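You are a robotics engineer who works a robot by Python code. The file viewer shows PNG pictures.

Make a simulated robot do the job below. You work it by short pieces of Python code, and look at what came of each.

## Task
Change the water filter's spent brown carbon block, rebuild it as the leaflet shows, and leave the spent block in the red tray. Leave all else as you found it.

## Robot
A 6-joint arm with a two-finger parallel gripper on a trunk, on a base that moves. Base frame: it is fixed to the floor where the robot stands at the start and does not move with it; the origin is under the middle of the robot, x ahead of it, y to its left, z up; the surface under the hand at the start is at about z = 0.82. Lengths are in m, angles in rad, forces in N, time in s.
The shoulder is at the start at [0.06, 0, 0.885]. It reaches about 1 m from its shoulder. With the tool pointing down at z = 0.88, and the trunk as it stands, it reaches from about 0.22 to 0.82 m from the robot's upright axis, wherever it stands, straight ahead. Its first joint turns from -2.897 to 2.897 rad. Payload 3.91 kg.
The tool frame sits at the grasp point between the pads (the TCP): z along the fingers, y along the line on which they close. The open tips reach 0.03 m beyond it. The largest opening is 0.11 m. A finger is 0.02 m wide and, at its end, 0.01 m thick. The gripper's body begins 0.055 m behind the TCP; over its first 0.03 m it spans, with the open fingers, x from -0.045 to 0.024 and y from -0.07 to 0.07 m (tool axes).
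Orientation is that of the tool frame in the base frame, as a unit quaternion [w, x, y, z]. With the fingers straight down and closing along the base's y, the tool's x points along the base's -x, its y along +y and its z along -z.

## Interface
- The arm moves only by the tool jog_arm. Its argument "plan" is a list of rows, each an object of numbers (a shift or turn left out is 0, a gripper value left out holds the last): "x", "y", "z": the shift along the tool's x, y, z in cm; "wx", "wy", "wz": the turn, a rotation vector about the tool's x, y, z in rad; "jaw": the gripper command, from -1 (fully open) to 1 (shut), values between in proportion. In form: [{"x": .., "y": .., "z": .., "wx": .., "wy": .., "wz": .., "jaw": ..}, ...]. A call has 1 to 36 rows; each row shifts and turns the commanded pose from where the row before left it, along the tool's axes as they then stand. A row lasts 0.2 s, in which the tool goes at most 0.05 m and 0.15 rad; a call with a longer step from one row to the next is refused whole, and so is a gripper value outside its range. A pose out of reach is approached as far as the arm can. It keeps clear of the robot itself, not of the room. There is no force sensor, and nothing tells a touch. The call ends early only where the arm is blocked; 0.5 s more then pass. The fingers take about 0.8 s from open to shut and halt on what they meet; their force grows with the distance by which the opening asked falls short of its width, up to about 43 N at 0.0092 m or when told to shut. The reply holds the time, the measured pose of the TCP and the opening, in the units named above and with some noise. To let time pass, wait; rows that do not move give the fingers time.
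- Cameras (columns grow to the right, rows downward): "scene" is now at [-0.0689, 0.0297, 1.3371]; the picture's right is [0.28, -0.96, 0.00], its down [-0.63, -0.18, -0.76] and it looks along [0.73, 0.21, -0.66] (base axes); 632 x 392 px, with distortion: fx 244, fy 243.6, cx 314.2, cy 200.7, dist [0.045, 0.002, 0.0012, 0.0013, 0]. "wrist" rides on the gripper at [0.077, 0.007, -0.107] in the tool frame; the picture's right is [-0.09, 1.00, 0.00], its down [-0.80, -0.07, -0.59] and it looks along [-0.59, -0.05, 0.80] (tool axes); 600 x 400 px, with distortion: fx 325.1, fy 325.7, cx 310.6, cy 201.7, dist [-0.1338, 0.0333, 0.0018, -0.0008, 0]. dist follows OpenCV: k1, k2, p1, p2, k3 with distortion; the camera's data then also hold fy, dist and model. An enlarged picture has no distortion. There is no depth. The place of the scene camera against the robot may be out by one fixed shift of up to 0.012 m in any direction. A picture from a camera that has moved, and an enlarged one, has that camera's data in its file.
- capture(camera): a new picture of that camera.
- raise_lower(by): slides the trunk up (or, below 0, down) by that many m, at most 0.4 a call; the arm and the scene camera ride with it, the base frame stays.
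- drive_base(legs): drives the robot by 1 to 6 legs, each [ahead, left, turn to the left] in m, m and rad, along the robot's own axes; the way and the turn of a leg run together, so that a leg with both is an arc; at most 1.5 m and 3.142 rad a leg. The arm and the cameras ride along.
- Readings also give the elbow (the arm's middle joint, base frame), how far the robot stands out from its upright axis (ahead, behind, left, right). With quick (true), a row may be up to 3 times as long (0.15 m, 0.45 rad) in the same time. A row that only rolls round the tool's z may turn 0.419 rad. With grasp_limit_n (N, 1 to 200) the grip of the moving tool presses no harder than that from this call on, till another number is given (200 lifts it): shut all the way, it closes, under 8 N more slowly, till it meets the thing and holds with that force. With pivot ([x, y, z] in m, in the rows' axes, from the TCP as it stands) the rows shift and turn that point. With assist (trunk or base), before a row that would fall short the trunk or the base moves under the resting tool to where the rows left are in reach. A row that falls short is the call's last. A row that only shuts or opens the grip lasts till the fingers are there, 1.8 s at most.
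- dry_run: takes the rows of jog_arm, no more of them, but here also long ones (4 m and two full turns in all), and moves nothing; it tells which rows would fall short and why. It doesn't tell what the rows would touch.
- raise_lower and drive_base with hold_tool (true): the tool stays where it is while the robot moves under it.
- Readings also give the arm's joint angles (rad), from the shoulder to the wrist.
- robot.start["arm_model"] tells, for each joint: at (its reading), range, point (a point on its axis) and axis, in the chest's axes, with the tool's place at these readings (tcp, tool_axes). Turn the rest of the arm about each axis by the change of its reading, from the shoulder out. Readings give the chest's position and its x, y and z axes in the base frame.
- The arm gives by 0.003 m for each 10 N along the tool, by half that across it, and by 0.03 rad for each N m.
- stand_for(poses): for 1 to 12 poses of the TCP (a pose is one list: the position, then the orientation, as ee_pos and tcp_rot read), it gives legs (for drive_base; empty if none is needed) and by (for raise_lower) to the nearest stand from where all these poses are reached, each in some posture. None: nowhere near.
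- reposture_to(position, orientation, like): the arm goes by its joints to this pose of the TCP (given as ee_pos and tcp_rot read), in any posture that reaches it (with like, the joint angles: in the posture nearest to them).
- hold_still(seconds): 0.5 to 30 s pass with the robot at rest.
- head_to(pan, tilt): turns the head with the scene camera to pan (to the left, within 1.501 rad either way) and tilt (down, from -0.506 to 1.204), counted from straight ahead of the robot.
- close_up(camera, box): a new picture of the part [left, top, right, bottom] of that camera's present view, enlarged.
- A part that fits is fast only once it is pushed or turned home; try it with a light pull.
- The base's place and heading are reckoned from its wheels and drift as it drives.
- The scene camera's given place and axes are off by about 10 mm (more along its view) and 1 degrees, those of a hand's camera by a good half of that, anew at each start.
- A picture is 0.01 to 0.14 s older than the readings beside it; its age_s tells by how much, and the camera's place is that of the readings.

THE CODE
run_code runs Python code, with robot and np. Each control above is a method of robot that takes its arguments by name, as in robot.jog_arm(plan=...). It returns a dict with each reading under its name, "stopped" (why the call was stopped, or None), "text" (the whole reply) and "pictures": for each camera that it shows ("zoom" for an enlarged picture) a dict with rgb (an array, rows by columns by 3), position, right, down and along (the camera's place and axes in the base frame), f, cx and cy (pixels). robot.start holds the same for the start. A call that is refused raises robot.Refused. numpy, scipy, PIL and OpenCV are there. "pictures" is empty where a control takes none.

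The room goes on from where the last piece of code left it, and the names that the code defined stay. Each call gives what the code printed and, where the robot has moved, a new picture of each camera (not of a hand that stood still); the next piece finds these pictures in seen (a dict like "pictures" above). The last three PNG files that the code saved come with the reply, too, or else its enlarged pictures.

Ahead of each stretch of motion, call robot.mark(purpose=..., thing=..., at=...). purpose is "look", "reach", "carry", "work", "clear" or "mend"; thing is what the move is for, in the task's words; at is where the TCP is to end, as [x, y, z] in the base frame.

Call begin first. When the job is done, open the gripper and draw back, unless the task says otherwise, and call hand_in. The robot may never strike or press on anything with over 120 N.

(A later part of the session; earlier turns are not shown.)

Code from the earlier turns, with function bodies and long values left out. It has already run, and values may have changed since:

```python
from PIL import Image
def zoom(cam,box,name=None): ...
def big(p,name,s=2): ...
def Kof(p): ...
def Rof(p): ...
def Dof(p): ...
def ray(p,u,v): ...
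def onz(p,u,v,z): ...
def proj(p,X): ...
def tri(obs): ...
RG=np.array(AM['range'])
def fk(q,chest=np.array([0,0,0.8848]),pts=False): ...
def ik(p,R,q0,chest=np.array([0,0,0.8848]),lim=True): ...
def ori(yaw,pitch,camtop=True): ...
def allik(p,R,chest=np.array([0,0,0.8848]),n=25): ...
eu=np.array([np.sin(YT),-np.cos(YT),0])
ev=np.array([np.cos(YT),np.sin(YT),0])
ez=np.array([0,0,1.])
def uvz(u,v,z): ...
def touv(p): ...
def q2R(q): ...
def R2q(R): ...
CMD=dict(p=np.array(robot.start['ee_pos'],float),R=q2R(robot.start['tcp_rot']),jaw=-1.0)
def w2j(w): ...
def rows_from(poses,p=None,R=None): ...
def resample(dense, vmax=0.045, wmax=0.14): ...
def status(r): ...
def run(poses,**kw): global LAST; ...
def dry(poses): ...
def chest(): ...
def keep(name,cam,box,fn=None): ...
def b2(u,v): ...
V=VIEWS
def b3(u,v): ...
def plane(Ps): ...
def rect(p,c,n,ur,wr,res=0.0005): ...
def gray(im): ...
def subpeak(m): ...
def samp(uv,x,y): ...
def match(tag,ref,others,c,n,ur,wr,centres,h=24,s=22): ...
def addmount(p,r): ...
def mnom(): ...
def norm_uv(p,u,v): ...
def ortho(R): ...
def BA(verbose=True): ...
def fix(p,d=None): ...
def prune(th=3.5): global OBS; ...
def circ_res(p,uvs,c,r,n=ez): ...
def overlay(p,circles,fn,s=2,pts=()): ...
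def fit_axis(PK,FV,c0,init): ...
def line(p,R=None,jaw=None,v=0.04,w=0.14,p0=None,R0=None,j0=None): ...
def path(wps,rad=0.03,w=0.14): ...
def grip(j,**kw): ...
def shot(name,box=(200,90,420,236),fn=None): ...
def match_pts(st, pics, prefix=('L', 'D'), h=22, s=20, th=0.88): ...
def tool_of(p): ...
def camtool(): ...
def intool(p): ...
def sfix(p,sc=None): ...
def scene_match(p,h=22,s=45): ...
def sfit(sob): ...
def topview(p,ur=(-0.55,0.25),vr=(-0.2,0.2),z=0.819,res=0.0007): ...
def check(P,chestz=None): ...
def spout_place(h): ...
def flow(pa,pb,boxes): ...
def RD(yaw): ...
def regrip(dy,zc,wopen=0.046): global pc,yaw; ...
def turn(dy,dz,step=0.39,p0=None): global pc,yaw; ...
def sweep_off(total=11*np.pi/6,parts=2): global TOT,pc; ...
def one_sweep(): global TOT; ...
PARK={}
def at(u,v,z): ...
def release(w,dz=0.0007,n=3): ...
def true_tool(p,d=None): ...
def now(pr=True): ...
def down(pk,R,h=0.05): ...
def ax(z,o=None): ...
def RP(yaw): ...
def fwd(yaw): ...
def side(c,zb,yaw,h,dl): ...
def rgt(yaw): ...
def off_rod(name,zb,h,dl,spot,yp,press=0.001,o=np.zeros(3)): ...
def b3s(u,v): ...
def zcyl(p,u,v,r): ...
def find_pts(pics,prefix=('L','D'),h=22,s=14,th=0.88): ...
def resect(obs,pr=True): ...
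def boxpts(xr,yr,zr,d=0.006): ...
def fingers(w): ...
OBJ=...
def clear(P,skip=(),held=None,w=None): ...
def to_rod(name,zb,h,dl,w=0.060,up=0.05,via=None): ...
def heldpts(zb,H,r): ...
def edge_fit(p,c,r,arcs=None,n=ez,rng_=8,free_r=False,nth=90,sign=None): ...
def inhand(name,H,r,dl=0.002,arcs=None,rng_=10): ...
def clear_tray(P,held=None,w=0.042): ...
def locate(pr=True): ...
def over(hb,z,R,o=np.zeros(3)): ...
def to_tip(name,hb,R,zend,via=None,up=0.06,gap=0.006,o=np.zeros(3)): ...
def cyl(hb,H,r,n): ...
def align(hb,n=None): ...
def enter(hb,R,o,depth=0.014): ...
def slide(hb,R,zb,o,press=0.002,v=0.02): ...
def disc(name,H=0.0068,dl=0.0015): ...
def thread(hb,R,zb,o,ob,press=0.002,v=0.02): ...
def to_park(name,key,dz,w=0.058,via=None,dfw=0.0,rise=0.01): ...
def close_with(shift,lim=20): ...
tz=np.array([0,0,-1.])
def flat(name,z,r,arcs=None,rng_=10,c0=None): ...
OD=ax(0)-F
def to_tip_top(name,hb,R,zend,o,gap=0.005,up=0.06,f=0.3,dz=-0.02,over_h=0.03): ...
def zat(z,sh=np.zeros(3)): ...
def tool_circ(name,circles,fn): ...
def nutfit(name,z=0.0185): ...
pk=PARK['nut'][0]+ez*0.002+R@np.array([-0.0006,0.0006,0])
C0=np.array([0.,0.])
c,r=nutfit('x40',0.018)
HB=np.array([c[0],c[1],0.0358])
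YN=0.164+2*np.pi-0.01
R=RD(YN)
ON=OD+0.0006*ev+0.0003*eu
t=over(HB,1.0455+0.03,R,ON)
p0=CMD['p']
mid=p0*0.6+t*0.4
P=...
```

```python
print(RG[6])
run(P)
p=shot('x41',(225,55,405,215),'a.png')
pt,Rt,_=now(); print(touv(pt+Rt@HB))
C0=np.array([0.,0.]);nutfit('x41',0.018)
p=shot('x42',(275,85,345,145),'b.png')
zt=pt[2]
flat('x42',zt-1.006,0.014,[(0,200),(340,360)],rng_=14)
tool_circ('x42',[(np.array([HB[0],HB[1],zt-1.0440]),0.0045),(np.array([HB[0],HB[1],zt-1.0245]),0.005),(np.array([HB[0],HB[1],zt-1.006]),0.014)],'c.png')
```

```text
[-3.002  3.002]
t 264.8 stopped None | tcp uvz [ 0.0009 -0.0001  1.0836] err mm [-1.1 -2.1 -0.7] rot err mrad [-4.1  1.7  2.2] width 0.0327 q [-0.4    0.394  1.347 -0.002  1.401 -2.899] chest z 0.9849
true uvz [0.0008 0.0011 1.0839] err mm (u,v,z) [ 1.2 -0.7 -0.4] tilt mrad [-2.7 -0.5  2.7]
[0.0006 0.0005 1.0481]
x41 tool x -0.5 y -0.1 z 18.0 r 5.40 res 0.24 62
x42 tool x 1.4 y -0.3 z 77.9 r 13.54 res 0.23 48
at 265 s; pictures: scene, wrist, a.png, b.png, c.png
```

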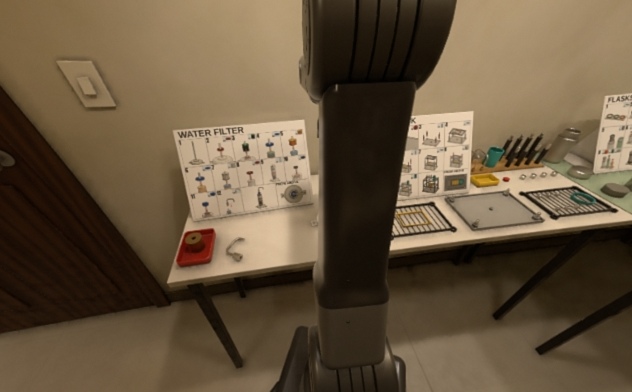

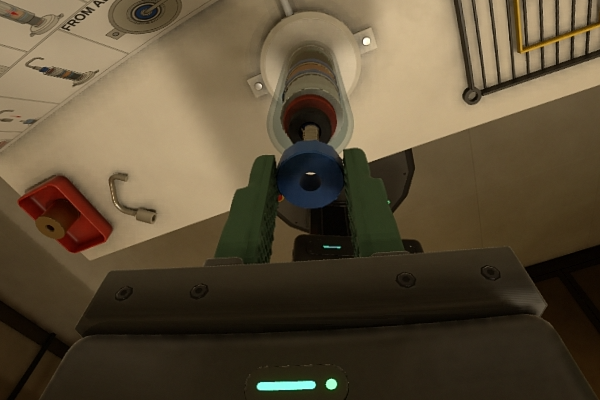

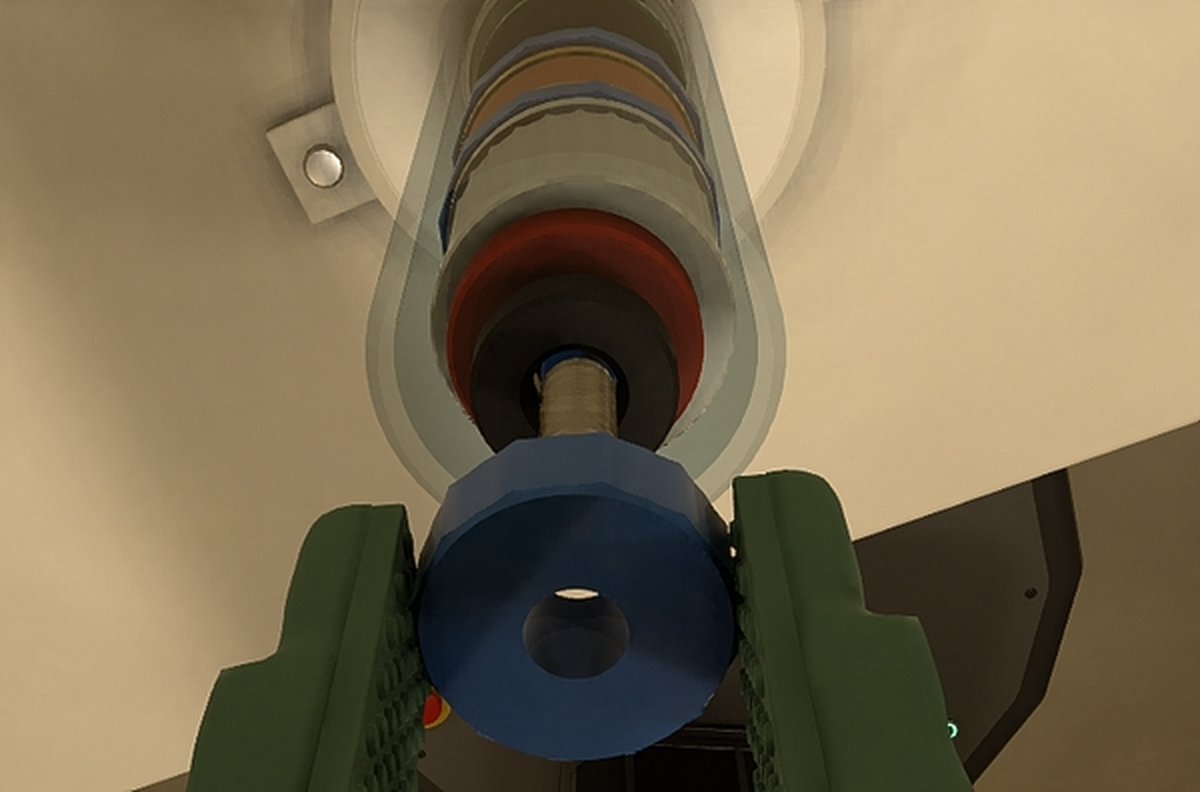

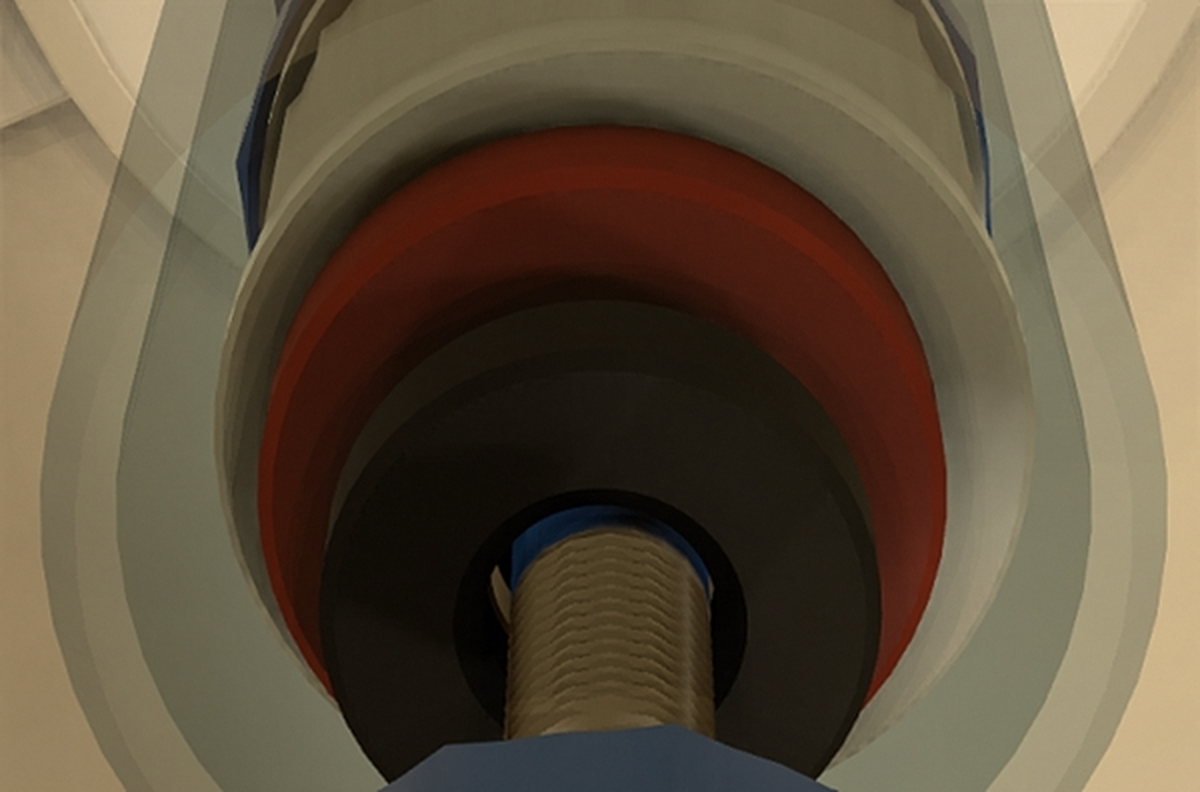

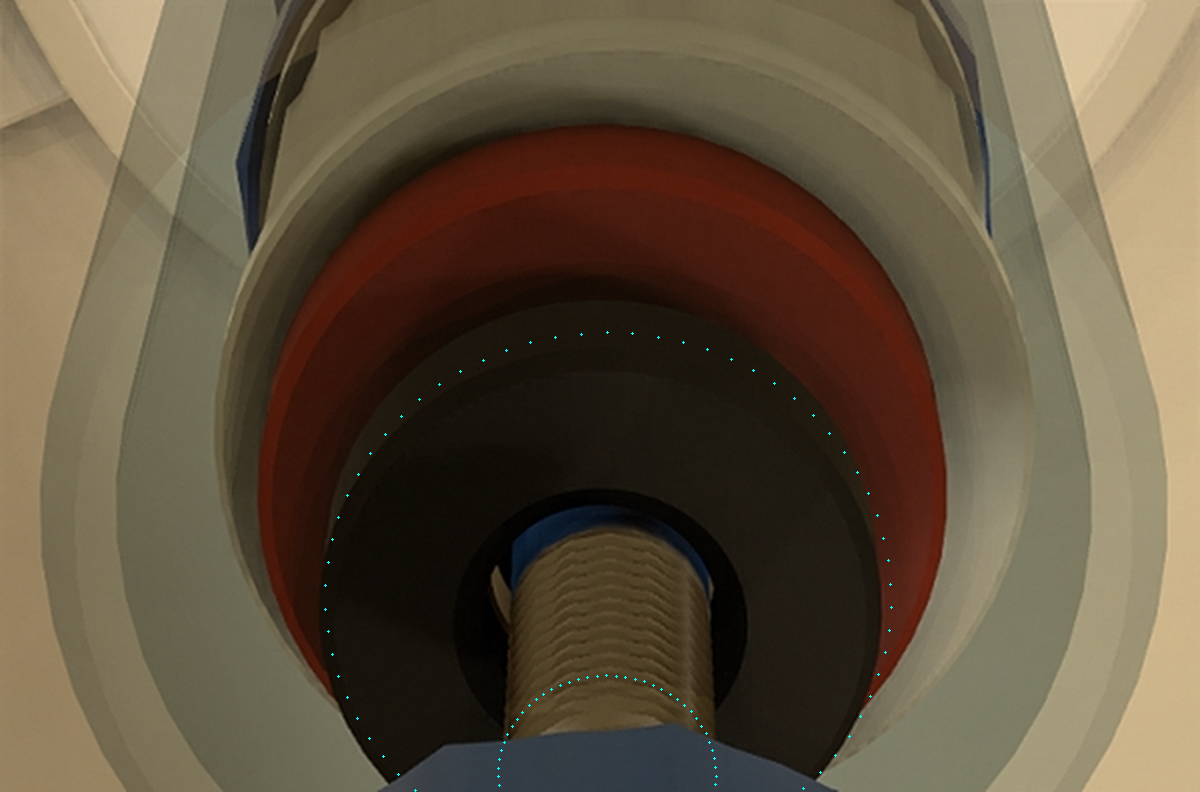

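```python
def apex(name,px,py,zt,zw=None,x=None,r=0.005):
    q=intool(V[name]);d=ray(q,(px+0.5)/2-0.5,(py+0.5)/2-0.5);t=q['position']
    if zw is None:
        s=(x+r-t[0])/d[0];X=t+s*d;return zt-X[2]
    s=((zt-zw)-t[2])/d[2];X=t+s*d;return X[0]-r,X[1]
for nm,px,py,zt_,x in (('x38',563,487,1.0303,0.0),('wSa',565,489,1.0305,0.0),('x37',566,215,1.0811,-0.0006)):
    print(nm,apex(nm,px,py,zt_,x=x))
for zw in (1.006,1.007,1.008): print(zw,apex('x42',610,527,1.0840,zw=zw))
r_=align(HB,tz)
if r_ is not None:
    pt2,Rt2=true_tool(zoom('wrist',[0,0,300,260]),r_[1]);print(Rt2.T@(uvz(0,-0.0002,1.045)-pt2),HB)
```

```text
x38 1.0080696223853962
wSa 1.0085866672340227
x37 1.0071507411808274
1.006 (np.float64(-0.0014657750791592745), np.float64(0.0004068609324371659))
1.007 (np.float64(-0.0010423091539441222), np.float64(0.0004483229749721561))
1.008 (np.float64(-0.0006188432287288726), np.float64(0.000489785017507155))
7 d [-0.5 -0.3  1.4 -0.9  2.9  0.6] res 23.7 true-cmd mm uvz [ 1.3 -1.6  1.3] tilt [-3.5  2.4  3.4]
hole off axis: fwd -0.6 right 0.5 mm, gap 4.6 mm lean mrad [2.4 3.5]
[-0.0005 -0.0008  0.0406] [-0.0006 -0.0001  0.0358]
at 265 s; pictures: 510_zoom.png, 511_zoom.png, 512_zoom.png
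```

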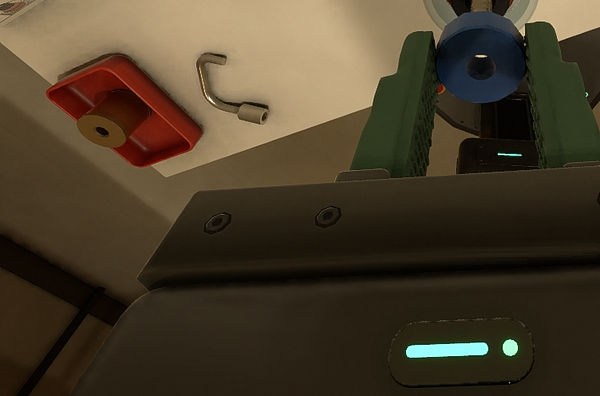

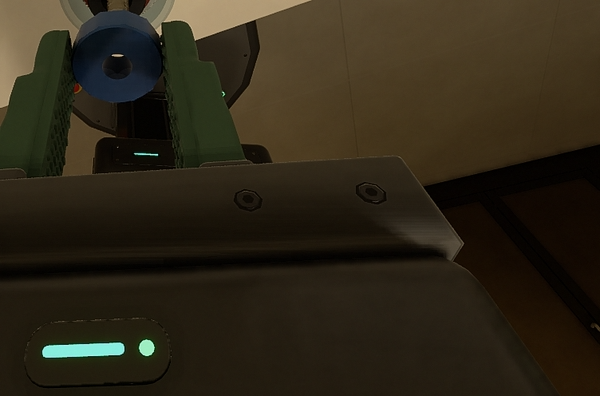

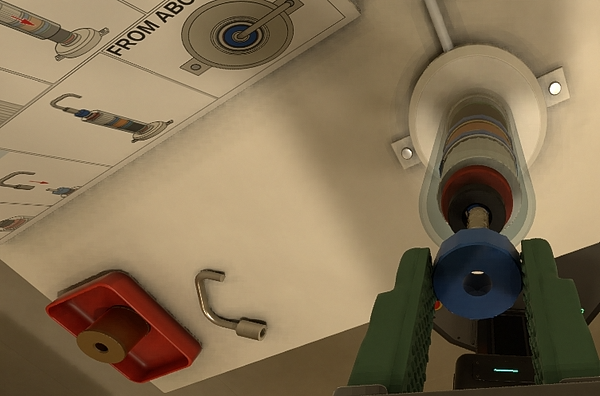

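```python
pa=CMD['p']+R@np.array([0,0.0002,0])
run(path([(zat(1.074),None,None,0.004,0),(zat(1.058),None,None,0.007,0),(zat(1.049),None,None,0.003)]))
shot('x43',(225,95,405,215),'a.png');now()
C0=np.array([0.,0.]);print(flow(V['x40'],V['x43'],[(220,170,350,205)]))
```

```text
t 266.7 stopped None | tcp uvz [-0.0002  0.0008  1.0492] err mm [-0.8 -0.5  0.2] rot err mrad [-4.1  1.7  2.2] width 0.0327 q [-0.4    0.422  1.412 -0.002  1.307 -2.899] chest z 0.9849
true uvz [0.001  0.0005 1.0479] err mm (u,v,z) [ 1.3 -1.2 -1.1] tilt mrad [-3.8  1.5  1.9]
[None]
at 267 s; pictures: scene, wrist, a.png
```

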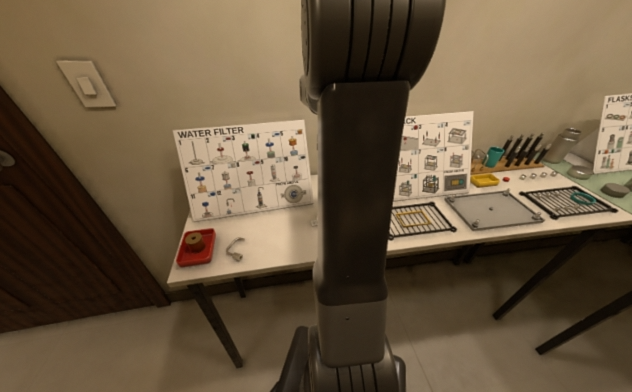

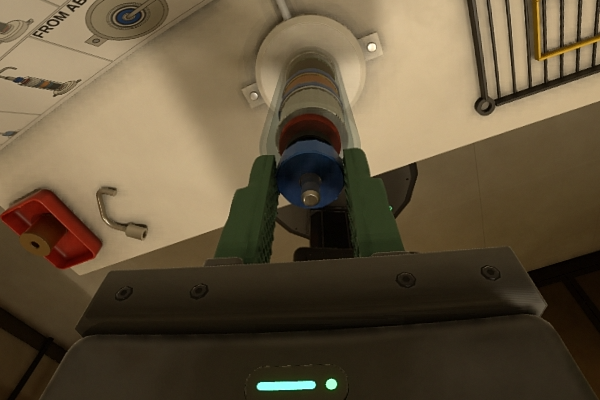

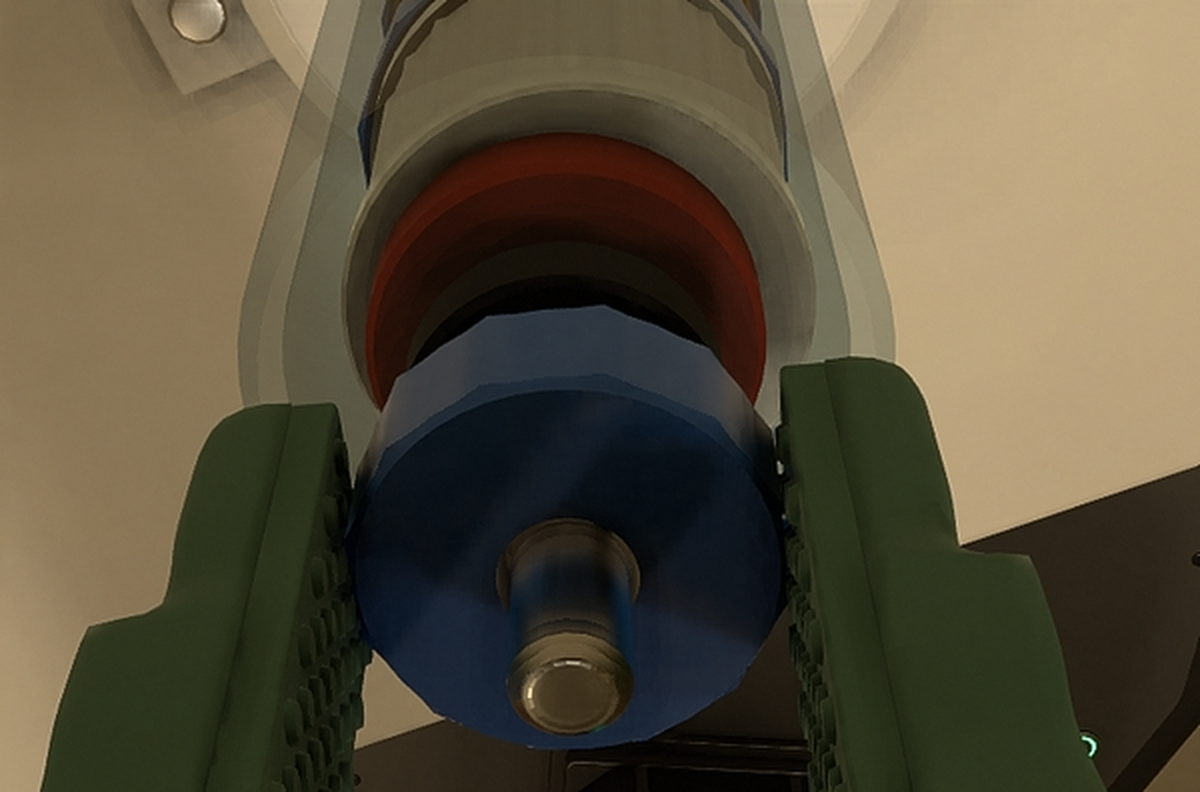

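```python
ims=[V[k]['rgb'][150:396,220:350] for k in ('wAa','wFa','wHa','wLa','wMa','wNa','wOa','x43')]
Image.fromarray(np.hstack(ims)).resize((130*8*3//2,246*3//2),Image.LANCZOS).save('a.png')
def nut_h(name,z0):
    # rod tip and nut hole in the tool frame: tip height above the nut's top face
    q=intool(V[name]);t=q['position']
    c,r,e,n=edge_fit(q,np.array([-0.0005,0,z0]),0.0045,[(180,360)],tz,12,True)
    c2,r2,e2,n2=edge_fit(q,np.array([-0.0005,0,0.019]),0.016,[(200,245),(295,340)],tz,10,True)
    c2=t+(c2-t)*0.016/r2
    s=(c2[0]+0.0008-t[0])/(c[0]-t[0]);zt=t[2]+s*(c[2]-t[2])
    print(name,'tip c',(c*1000).round(1),'r %.2f'%(r*1000),'nut',(c2*1000).round(1),'tip above nut %.1f'%((c2[2]-zt)*1000))
for k,z in (('wAa',-0.003),('wFa',0.0),('wHa',0.003),('wLa',0.003),('wMa',0.005),('wNa',0.006),('wOa',0.011),('x43',0.005)):
    try: nut_h(k,z)
    except Exception as ex: print(k,ex)
```

```text
wAa tip c [-0.9  0.  -3. ] r 3.31 nut [-0.3 -0.1 17.5] tip above nut 22.3
wFa tip c [-1.5  0.3  0. ] r 3.94 nut [-0.6 -0.1 18.1] tip above nut 20.3
wHa tip c [-1.3  0.3  3. ] r 3.93 nut [ 0.4  0.1 18.6] tip above nut 19.0
wLa tip c [-1.6 -0.1  3. ] r 3.37 nut [ 0.3  0.  17.8] tip above nut 18.3
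wMa tip c [-1.2 -0.6  5. ] r 4.02 nut [-0.4 -0.1 20.2] tip above nut 17.3
wNa tip c [-1.4 -0.1  6. ] r 3.42 nut [ 0.4  0.  19.1] tip above nut 16.8
wOa tip c [-0.9  0.  11. ] r 3.36 nut [ 0.6  0.1 18.3] tip above nut 10.7
x43 tip c [-1.7  0.   5. ] r 3.39 nut [-0.1  0.  17.3] tip above nut 15.7
at 267 s; pictures: a.png
```

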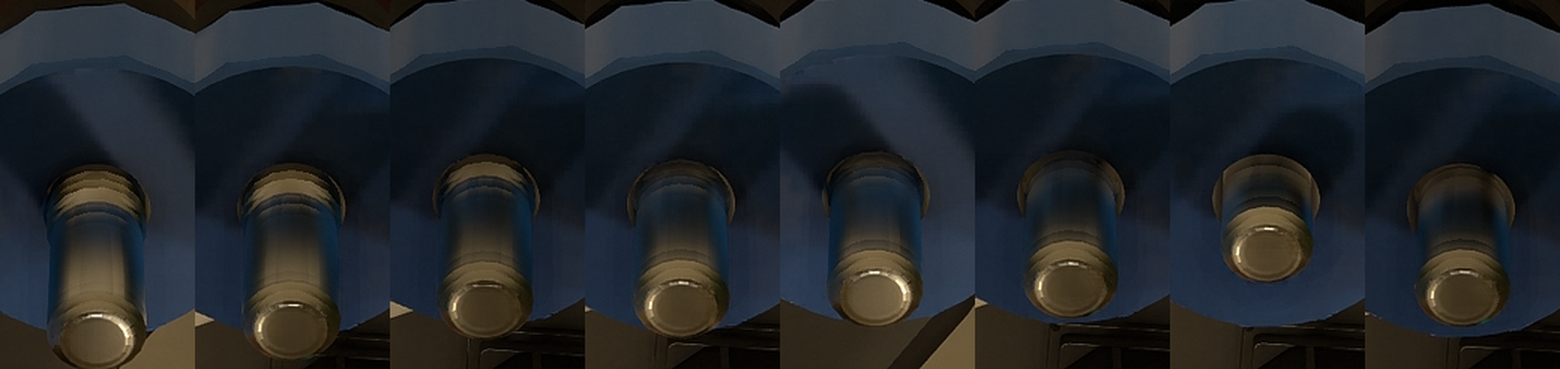

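```python
robot.mark(purpose='work',thing='blue nut: screw it down',at=uvz(0,0,1.042).tolist())
yaw=YN
pax=uvz(0.0,0.0008,0)[:2]
pc=np.r_[CMD['p'][:2],1.0470]
run([(pc,RD(yaw),None)])
# blend from the present centre to the rod axis over the sweep
n=15;dy=-11*np.pi/6
def sweep(dy,z1,xy1=None,step=0.39):
    global yaw,pc
    n=int(np.ceil(abs(dy)/step));s=CMD['p'].copy();e_=np.r_[s[:2] if xy1 is None else xy1,z1]
    P=[(s+(e_-s)*(i+1)/n,RD(yaw+dy*(i+1)/n),None) for i in range(n)]
    r=run(P);yaw+=dy;pc=e_;return r
sweep(dy,1.0452,pax)
shot('x44',(225,95,405,215),'a.png');now();nut_h('x44',0.003)
```

```text
t 267.1 stopped None | tcp uvz [-0.0001 -0.0004  1.0487] err mm [-1.8 -1.1  1.7] rot err mrad [-2.1  1.8  2.2] width 0.0327 q [-0.398  0.424  1.414  0.     1.304 -2.899] chest z 0.9849
t 270.5 stopped None | tcp uvz [0.0006 0.0007 1.0469] err mm [ 0.2 -0.5  1.7] rot err mrad [-0.   0.  -0.6] width 0.0327 q [-0.398  0.422  1.419  0.     1.299  2.862] chest z 0.9848
true uvz [0.0005 0.0004 1.0469] err mm (u,v,z) [ 0.5 -0.4  1.7] tilt mrad [-0.4 -0.4 -1.1]
x44 tip c [-1.  -0.5  3. ] r 3.97 nut [-0.7 -0.  18.2] tip above nut 16.7
at 271 s; pictures: scene, wrist, a.png
```

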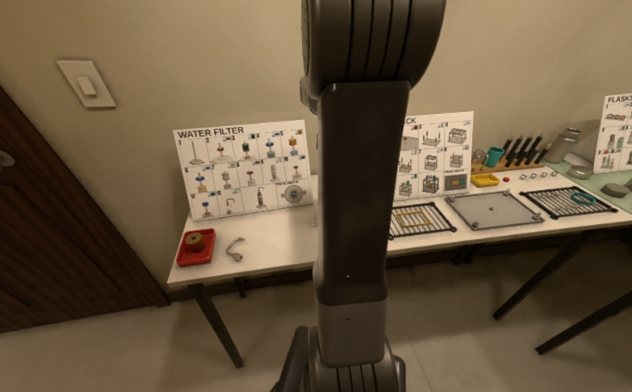

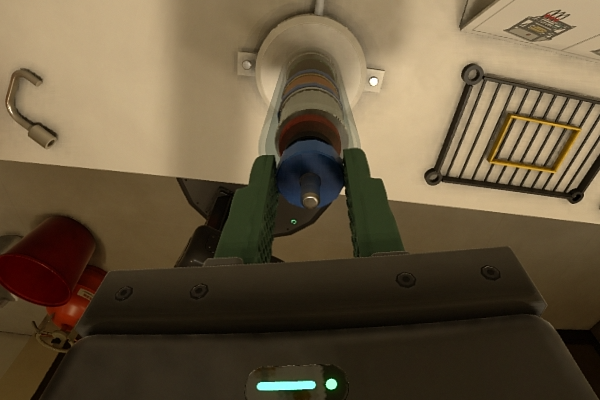

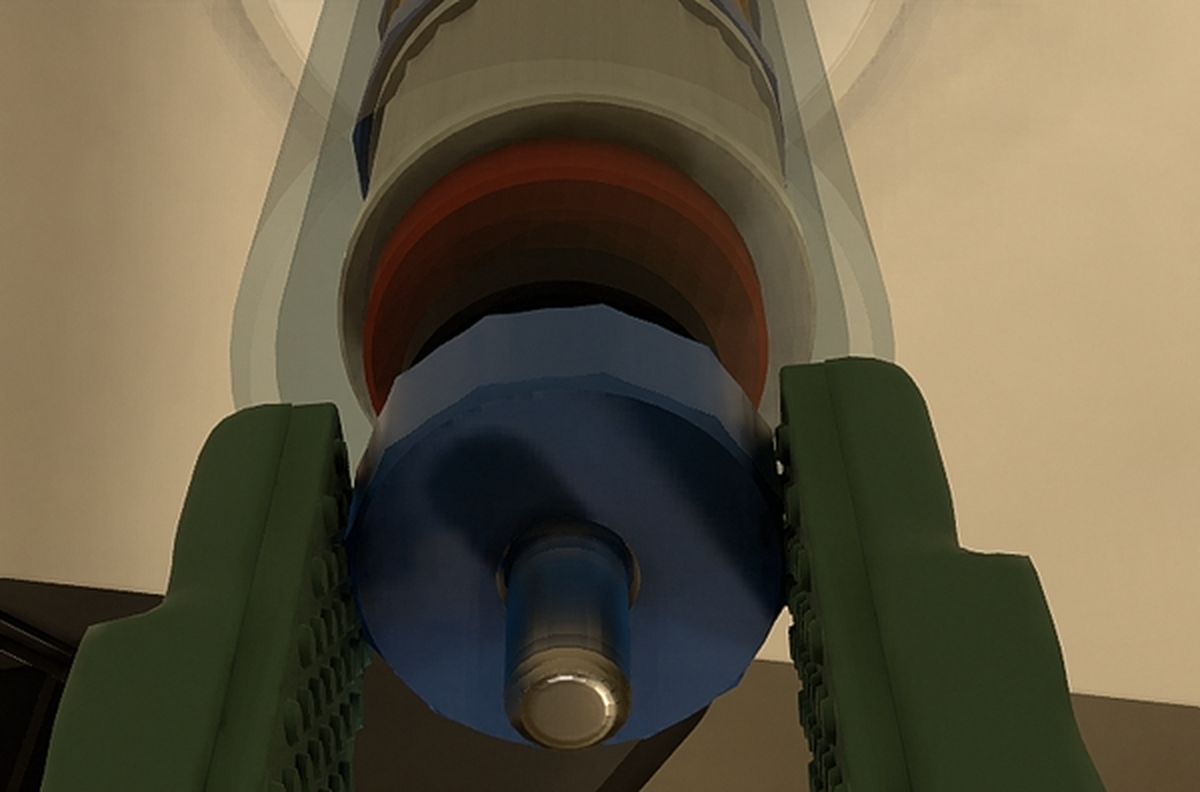

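```python
pax=uvz(-0.0002,0.0005,0)[:2]
def regrip2(dy,zc,wopen=0.046):
    global yaw,pc
    pz=np.r_[pax,zc];n=int(np.ceil(abs(dy)/0.415))
    P=[(pz,RD(yaw),w2j(wopen))]*3+[(pz,RD(yaw+dy*(i+1)/n),None) for i in range(n)]
    yaw+=dy;pc=pz
    run(P);grip(1.0)
regrip2(11*np.pi/6,1.0465)
shot('x45',(225,95,405,215),'b.png')
sweep(-11*np.pi/6,1.0442)
shot('x46',(225,95,405,215),'a.png');now();nut_h('x46',0.001)
```

```text
t 274.4 stopped None | tcp uvz [0.0006 0.0003 1.0469] err mm [ 0.1 -0.8  0.4] rot err mrad [-6.1  1.5  6.1] width 0.0456 q [-0.401  0.426  1.417 -0.005  1.304 -2.899] chest z 0.9849
t 275.5 stopped None | tcp uvz [-0.0012 -0.0005  1.0486] err mm [-1.4  0.5  2.1] rot err mrad [-1.8 -2.1 -1.8] width 0.0323 q [-0.398  0.422  1.419  0.     1.3   -2.896] chest z 0.9849
t 278.9 stopped None | tcp uvz [-0.0013 -0.0002  1.0466] err mm [-1.1  0.7  2.4] rot err mrad [ 1.9  0.7 -0.6] width 0.0323 q [-0.398  0.422  1.421  0.     1.295  2.862] chest z 0.9849
true uvz [-0.0008  0.0004  1.0457] err mm (u,v,z) [-0.6 -0.1  1.5] tilt mrad [ 0.3 -2.6  0.5]
x46 tip c [ 0.1 -0.1  1. ] r 3.32 nut [ 0.  -0.  18.8] tip above nut 18.9
at 279 s; pictures: scene, wrist, b.png, a.png
```

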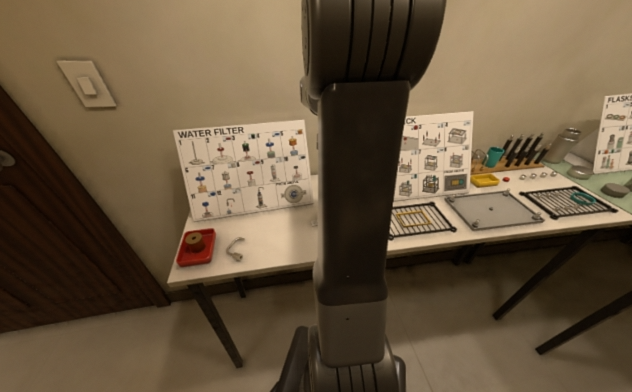

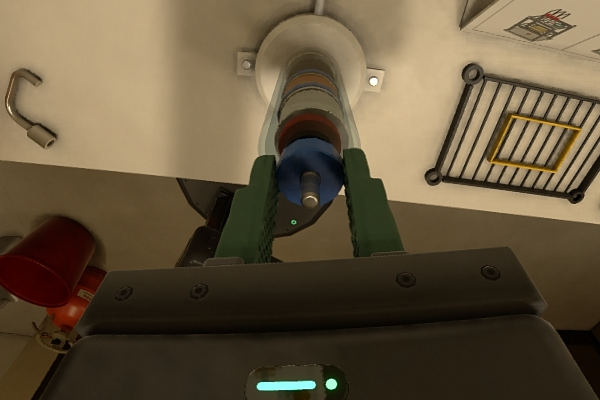

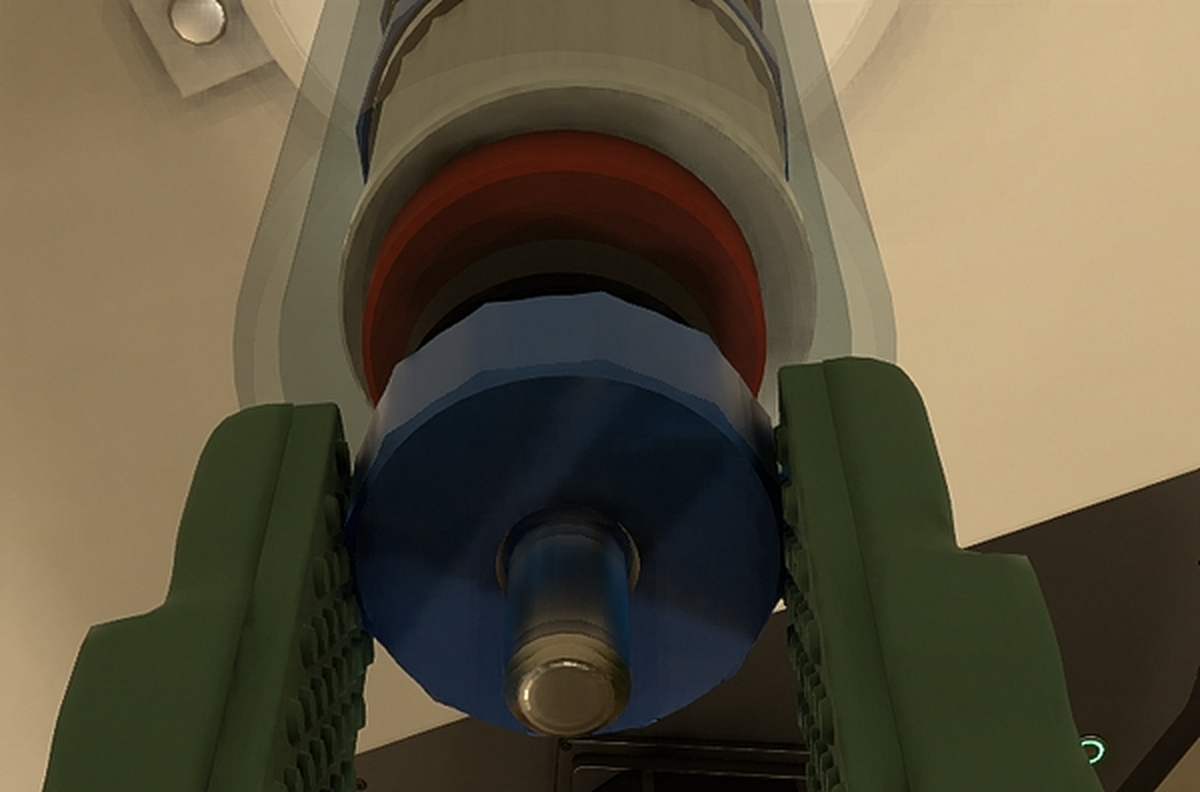

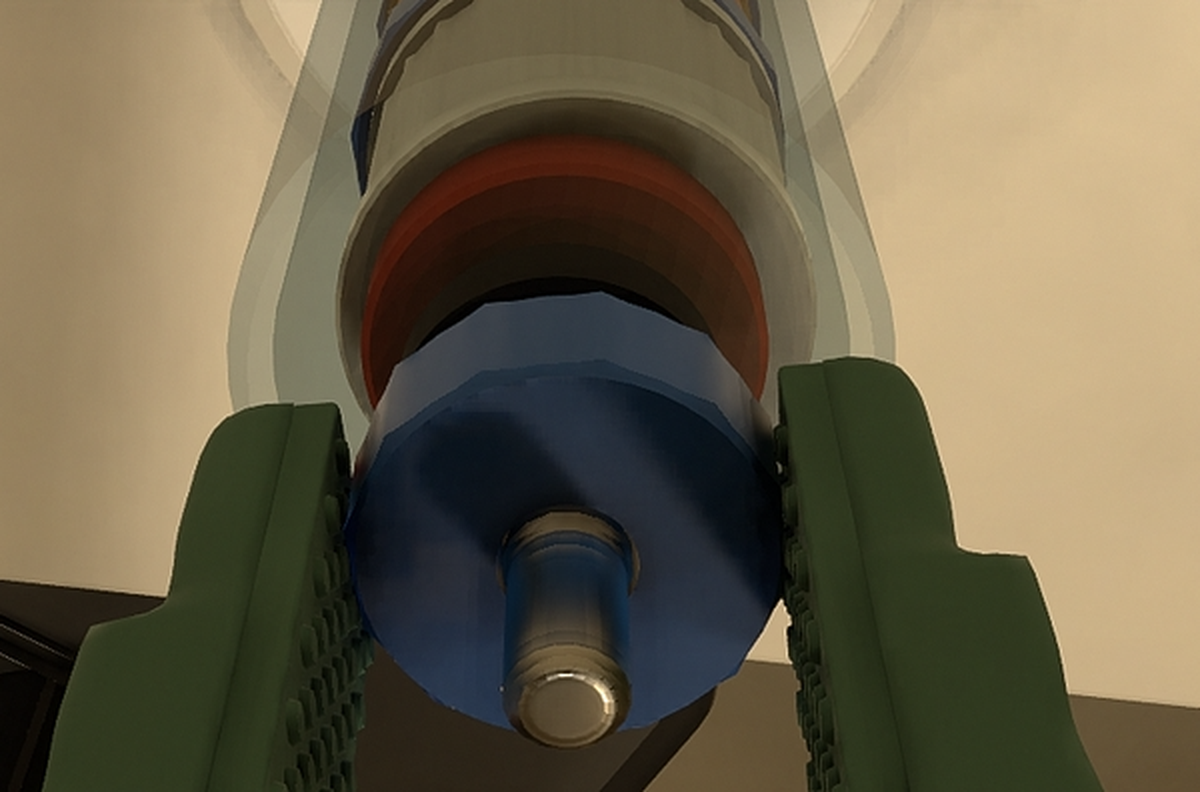

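```python
regrip2(11*np.pi/6,1.0442)
sweep(-11*np.pi/6,1.0420)
shot('x47',(225,95,405,215),'a.png');now();nut_h('x47',-0.001)
```

```text
t 283.2 stopped None | tcp uvz [-0.0005 -0.0018  1.0428] err mm [-2.2 -0.7 -1.4] rot err mrad [-4.1  1.7  2.2] width 0.0463 q [-0.4    0.424  1.426 -0.003  1.293 -2.899] chest z 0.9849
t 284.6 stopped None | tcp uvz [ 0.0002 -0.0007  1.0443] err mm [-0.9 -0.9  0.1] rot err mrad [-4.3  3.7  4.1] width 0.0324 q [-0.4    0.426  1.422 -0.002  1.297 -2.901] chest z 0.9849
t 288.3 stopped None | tcp uvz [-0.     -0.0005  1.0428] err mm [-0.9 -0.6  0.8] rot err mrad [3.1 3.2 1.3] width 0.0324 q [-0.396  0.428  1.424  0.005  1.293  2.857] chest z 0.9849
true uvz [ 0.0008 -0.0003  1.0425] err mm (u,v,z) [ 1.  -0.8  0.5] tilt mrad [3.2 4.2 1.4]
x47 tip c [-1.  -0.3 -1. ] r 3.34 nut [ 0.1 -0.  17. ] tip above nut 20.4
at 288 s; pictures: scene, wrist, a.png
```

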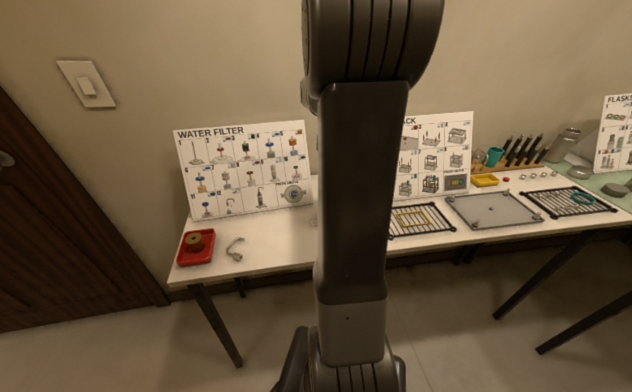

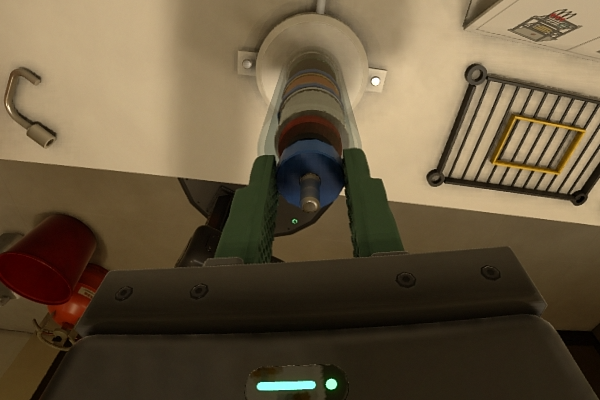

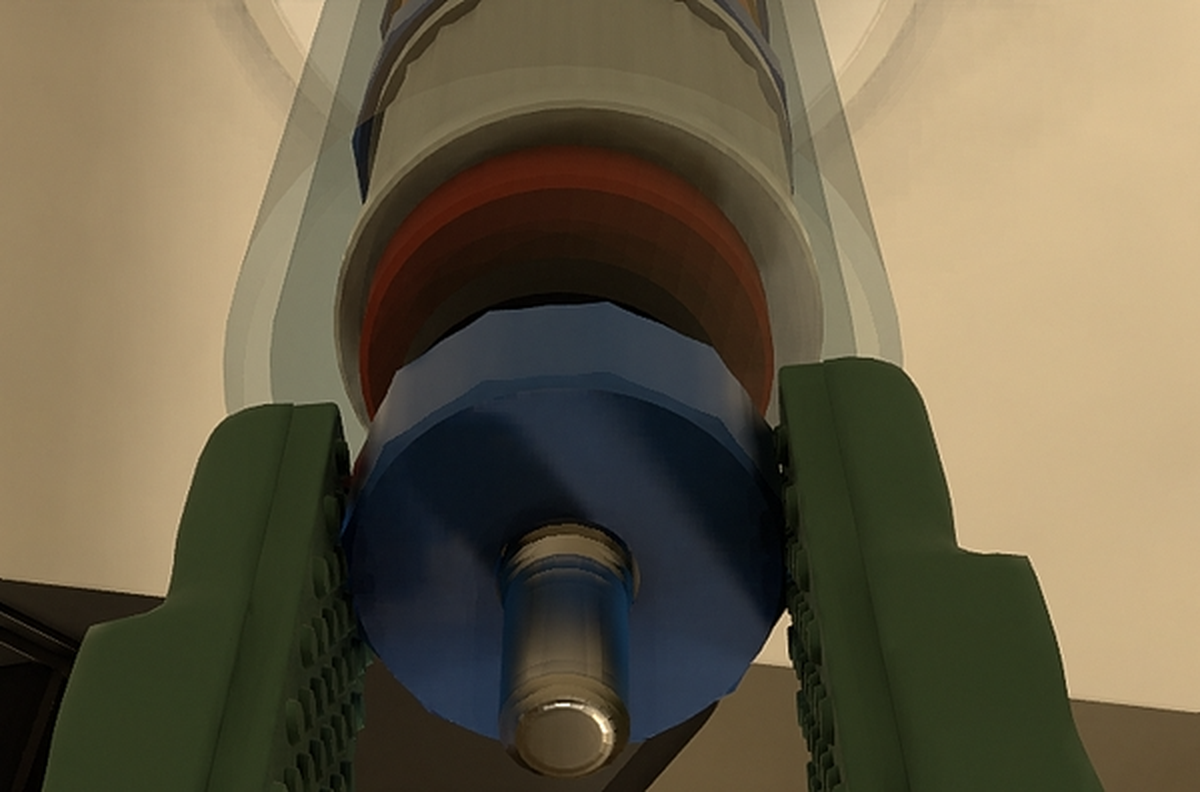

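```python
regrip2(11*np.pi/6,1.0425)
shot('x48',(225,95,405,215))
sweep(-4.7,1.0405)
shot('x49',(225,95,405,215),'a.png');now();nut_h('x49',-0.003)
print(yaw, flow(V['x48'],V['x49'],[(225,140,330,200)]))
```

```text
t 292.6 stopped None | tcp uvz [-0.0001 -0.002   1.0436] err mm [-2.2 -1.2  1.1] rot err mrad [-1.7 -4.1  4.1] width 0.0465 q [-0.401  0.422  1.429 -0.003  1.286 -2.899] chest z 0.9849
t 293.6 stopped None | tcp uvz [-0.0001 -0.0021  1.044 ] err mm [-2.3 -1.2  1.5] rot err mrad [-3.8 -2.3  2.2] width 0.0327 q [-0.401  0.422  1.429 -0.003  1.288 -2.896] chest z 0.9849
t 296.7 stopped None | tcp uvz [ 0.0012 -0.0017  1.0429] err mm [-1.4 -2.2  2.4] rot err mrad [-1.1 -4.3 -5. ] width 0.0327 q [-0.398  0.424  1.428 -0.002  1.285  1.808] chest z 0.9849
true uvz [0.001  0.0004 1.0423] err mm (u,v,z) [ 1.2 -0.1  1.8] tilt mrad [ 0.1 -4.3 -6. ]
x49 tip c [ 2.3  0.2 -3. ] r 4.34 nut [ 2.  0. 17.] tip above nut 20.6
1.737185307179586 [(-0.24, 0.31, 0.862)]
at 297 s; pictures: scene, wrist, a.png
```

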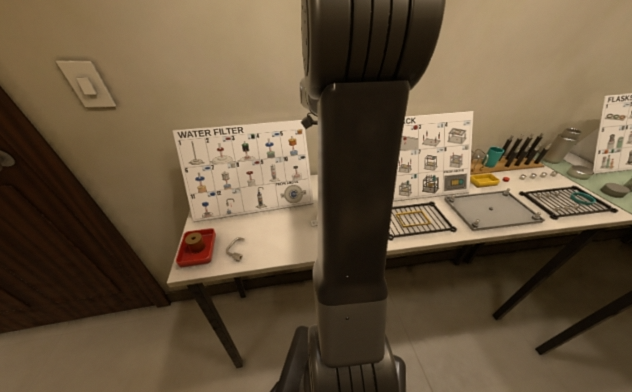

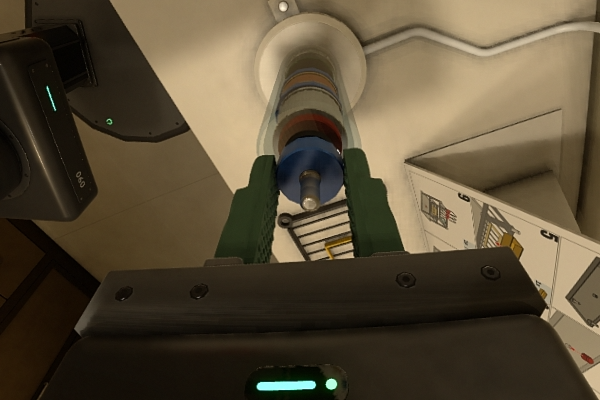

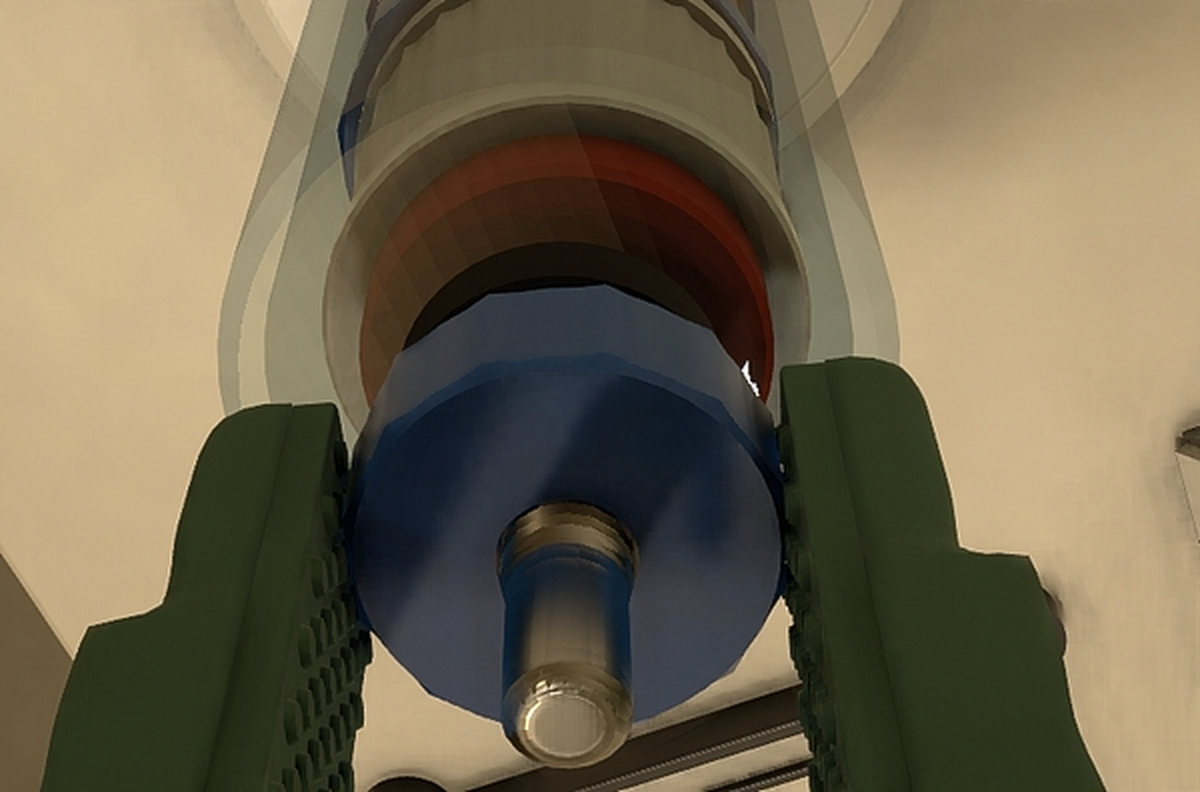

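```python
sweep(0.677-yaw,1.0402,step=0.2)
shot('x50',(225,95,405,215),'a.png');now();nut_h('x50',-0.003)
print(yaw, flow(V['x48'],V['x50'],[(225,140,330,200)]))
big(V['wAa'],'b.png')
```

```text
t 298.2 stopped None | tcp uvz [ 0.0002 -0.0013  1.0426] err mm [-1.5 -1.1  2.4] rot err mrad [-2.6  1.2  0. ] width 0.0327 q [-0.4    0.426  1.429 -0.003  1.286  2.864] chest z 0.9849
true uvz [ 0.0011 -0.001   1.0422] err mm (u,v,z) [ 1.3 -1.5  2. ] tilt mrad [-3.  -0.7  0.7]
x50 tip c [ 2.5  2.3 -3. ] r 5.69 nut [ 1.  -0.  18.1] tip above nut 20.2
0.677 [(0.06, 0.3, 0.916)]
at 298 s; pictures: scene, wrist, a.png, b.png
```

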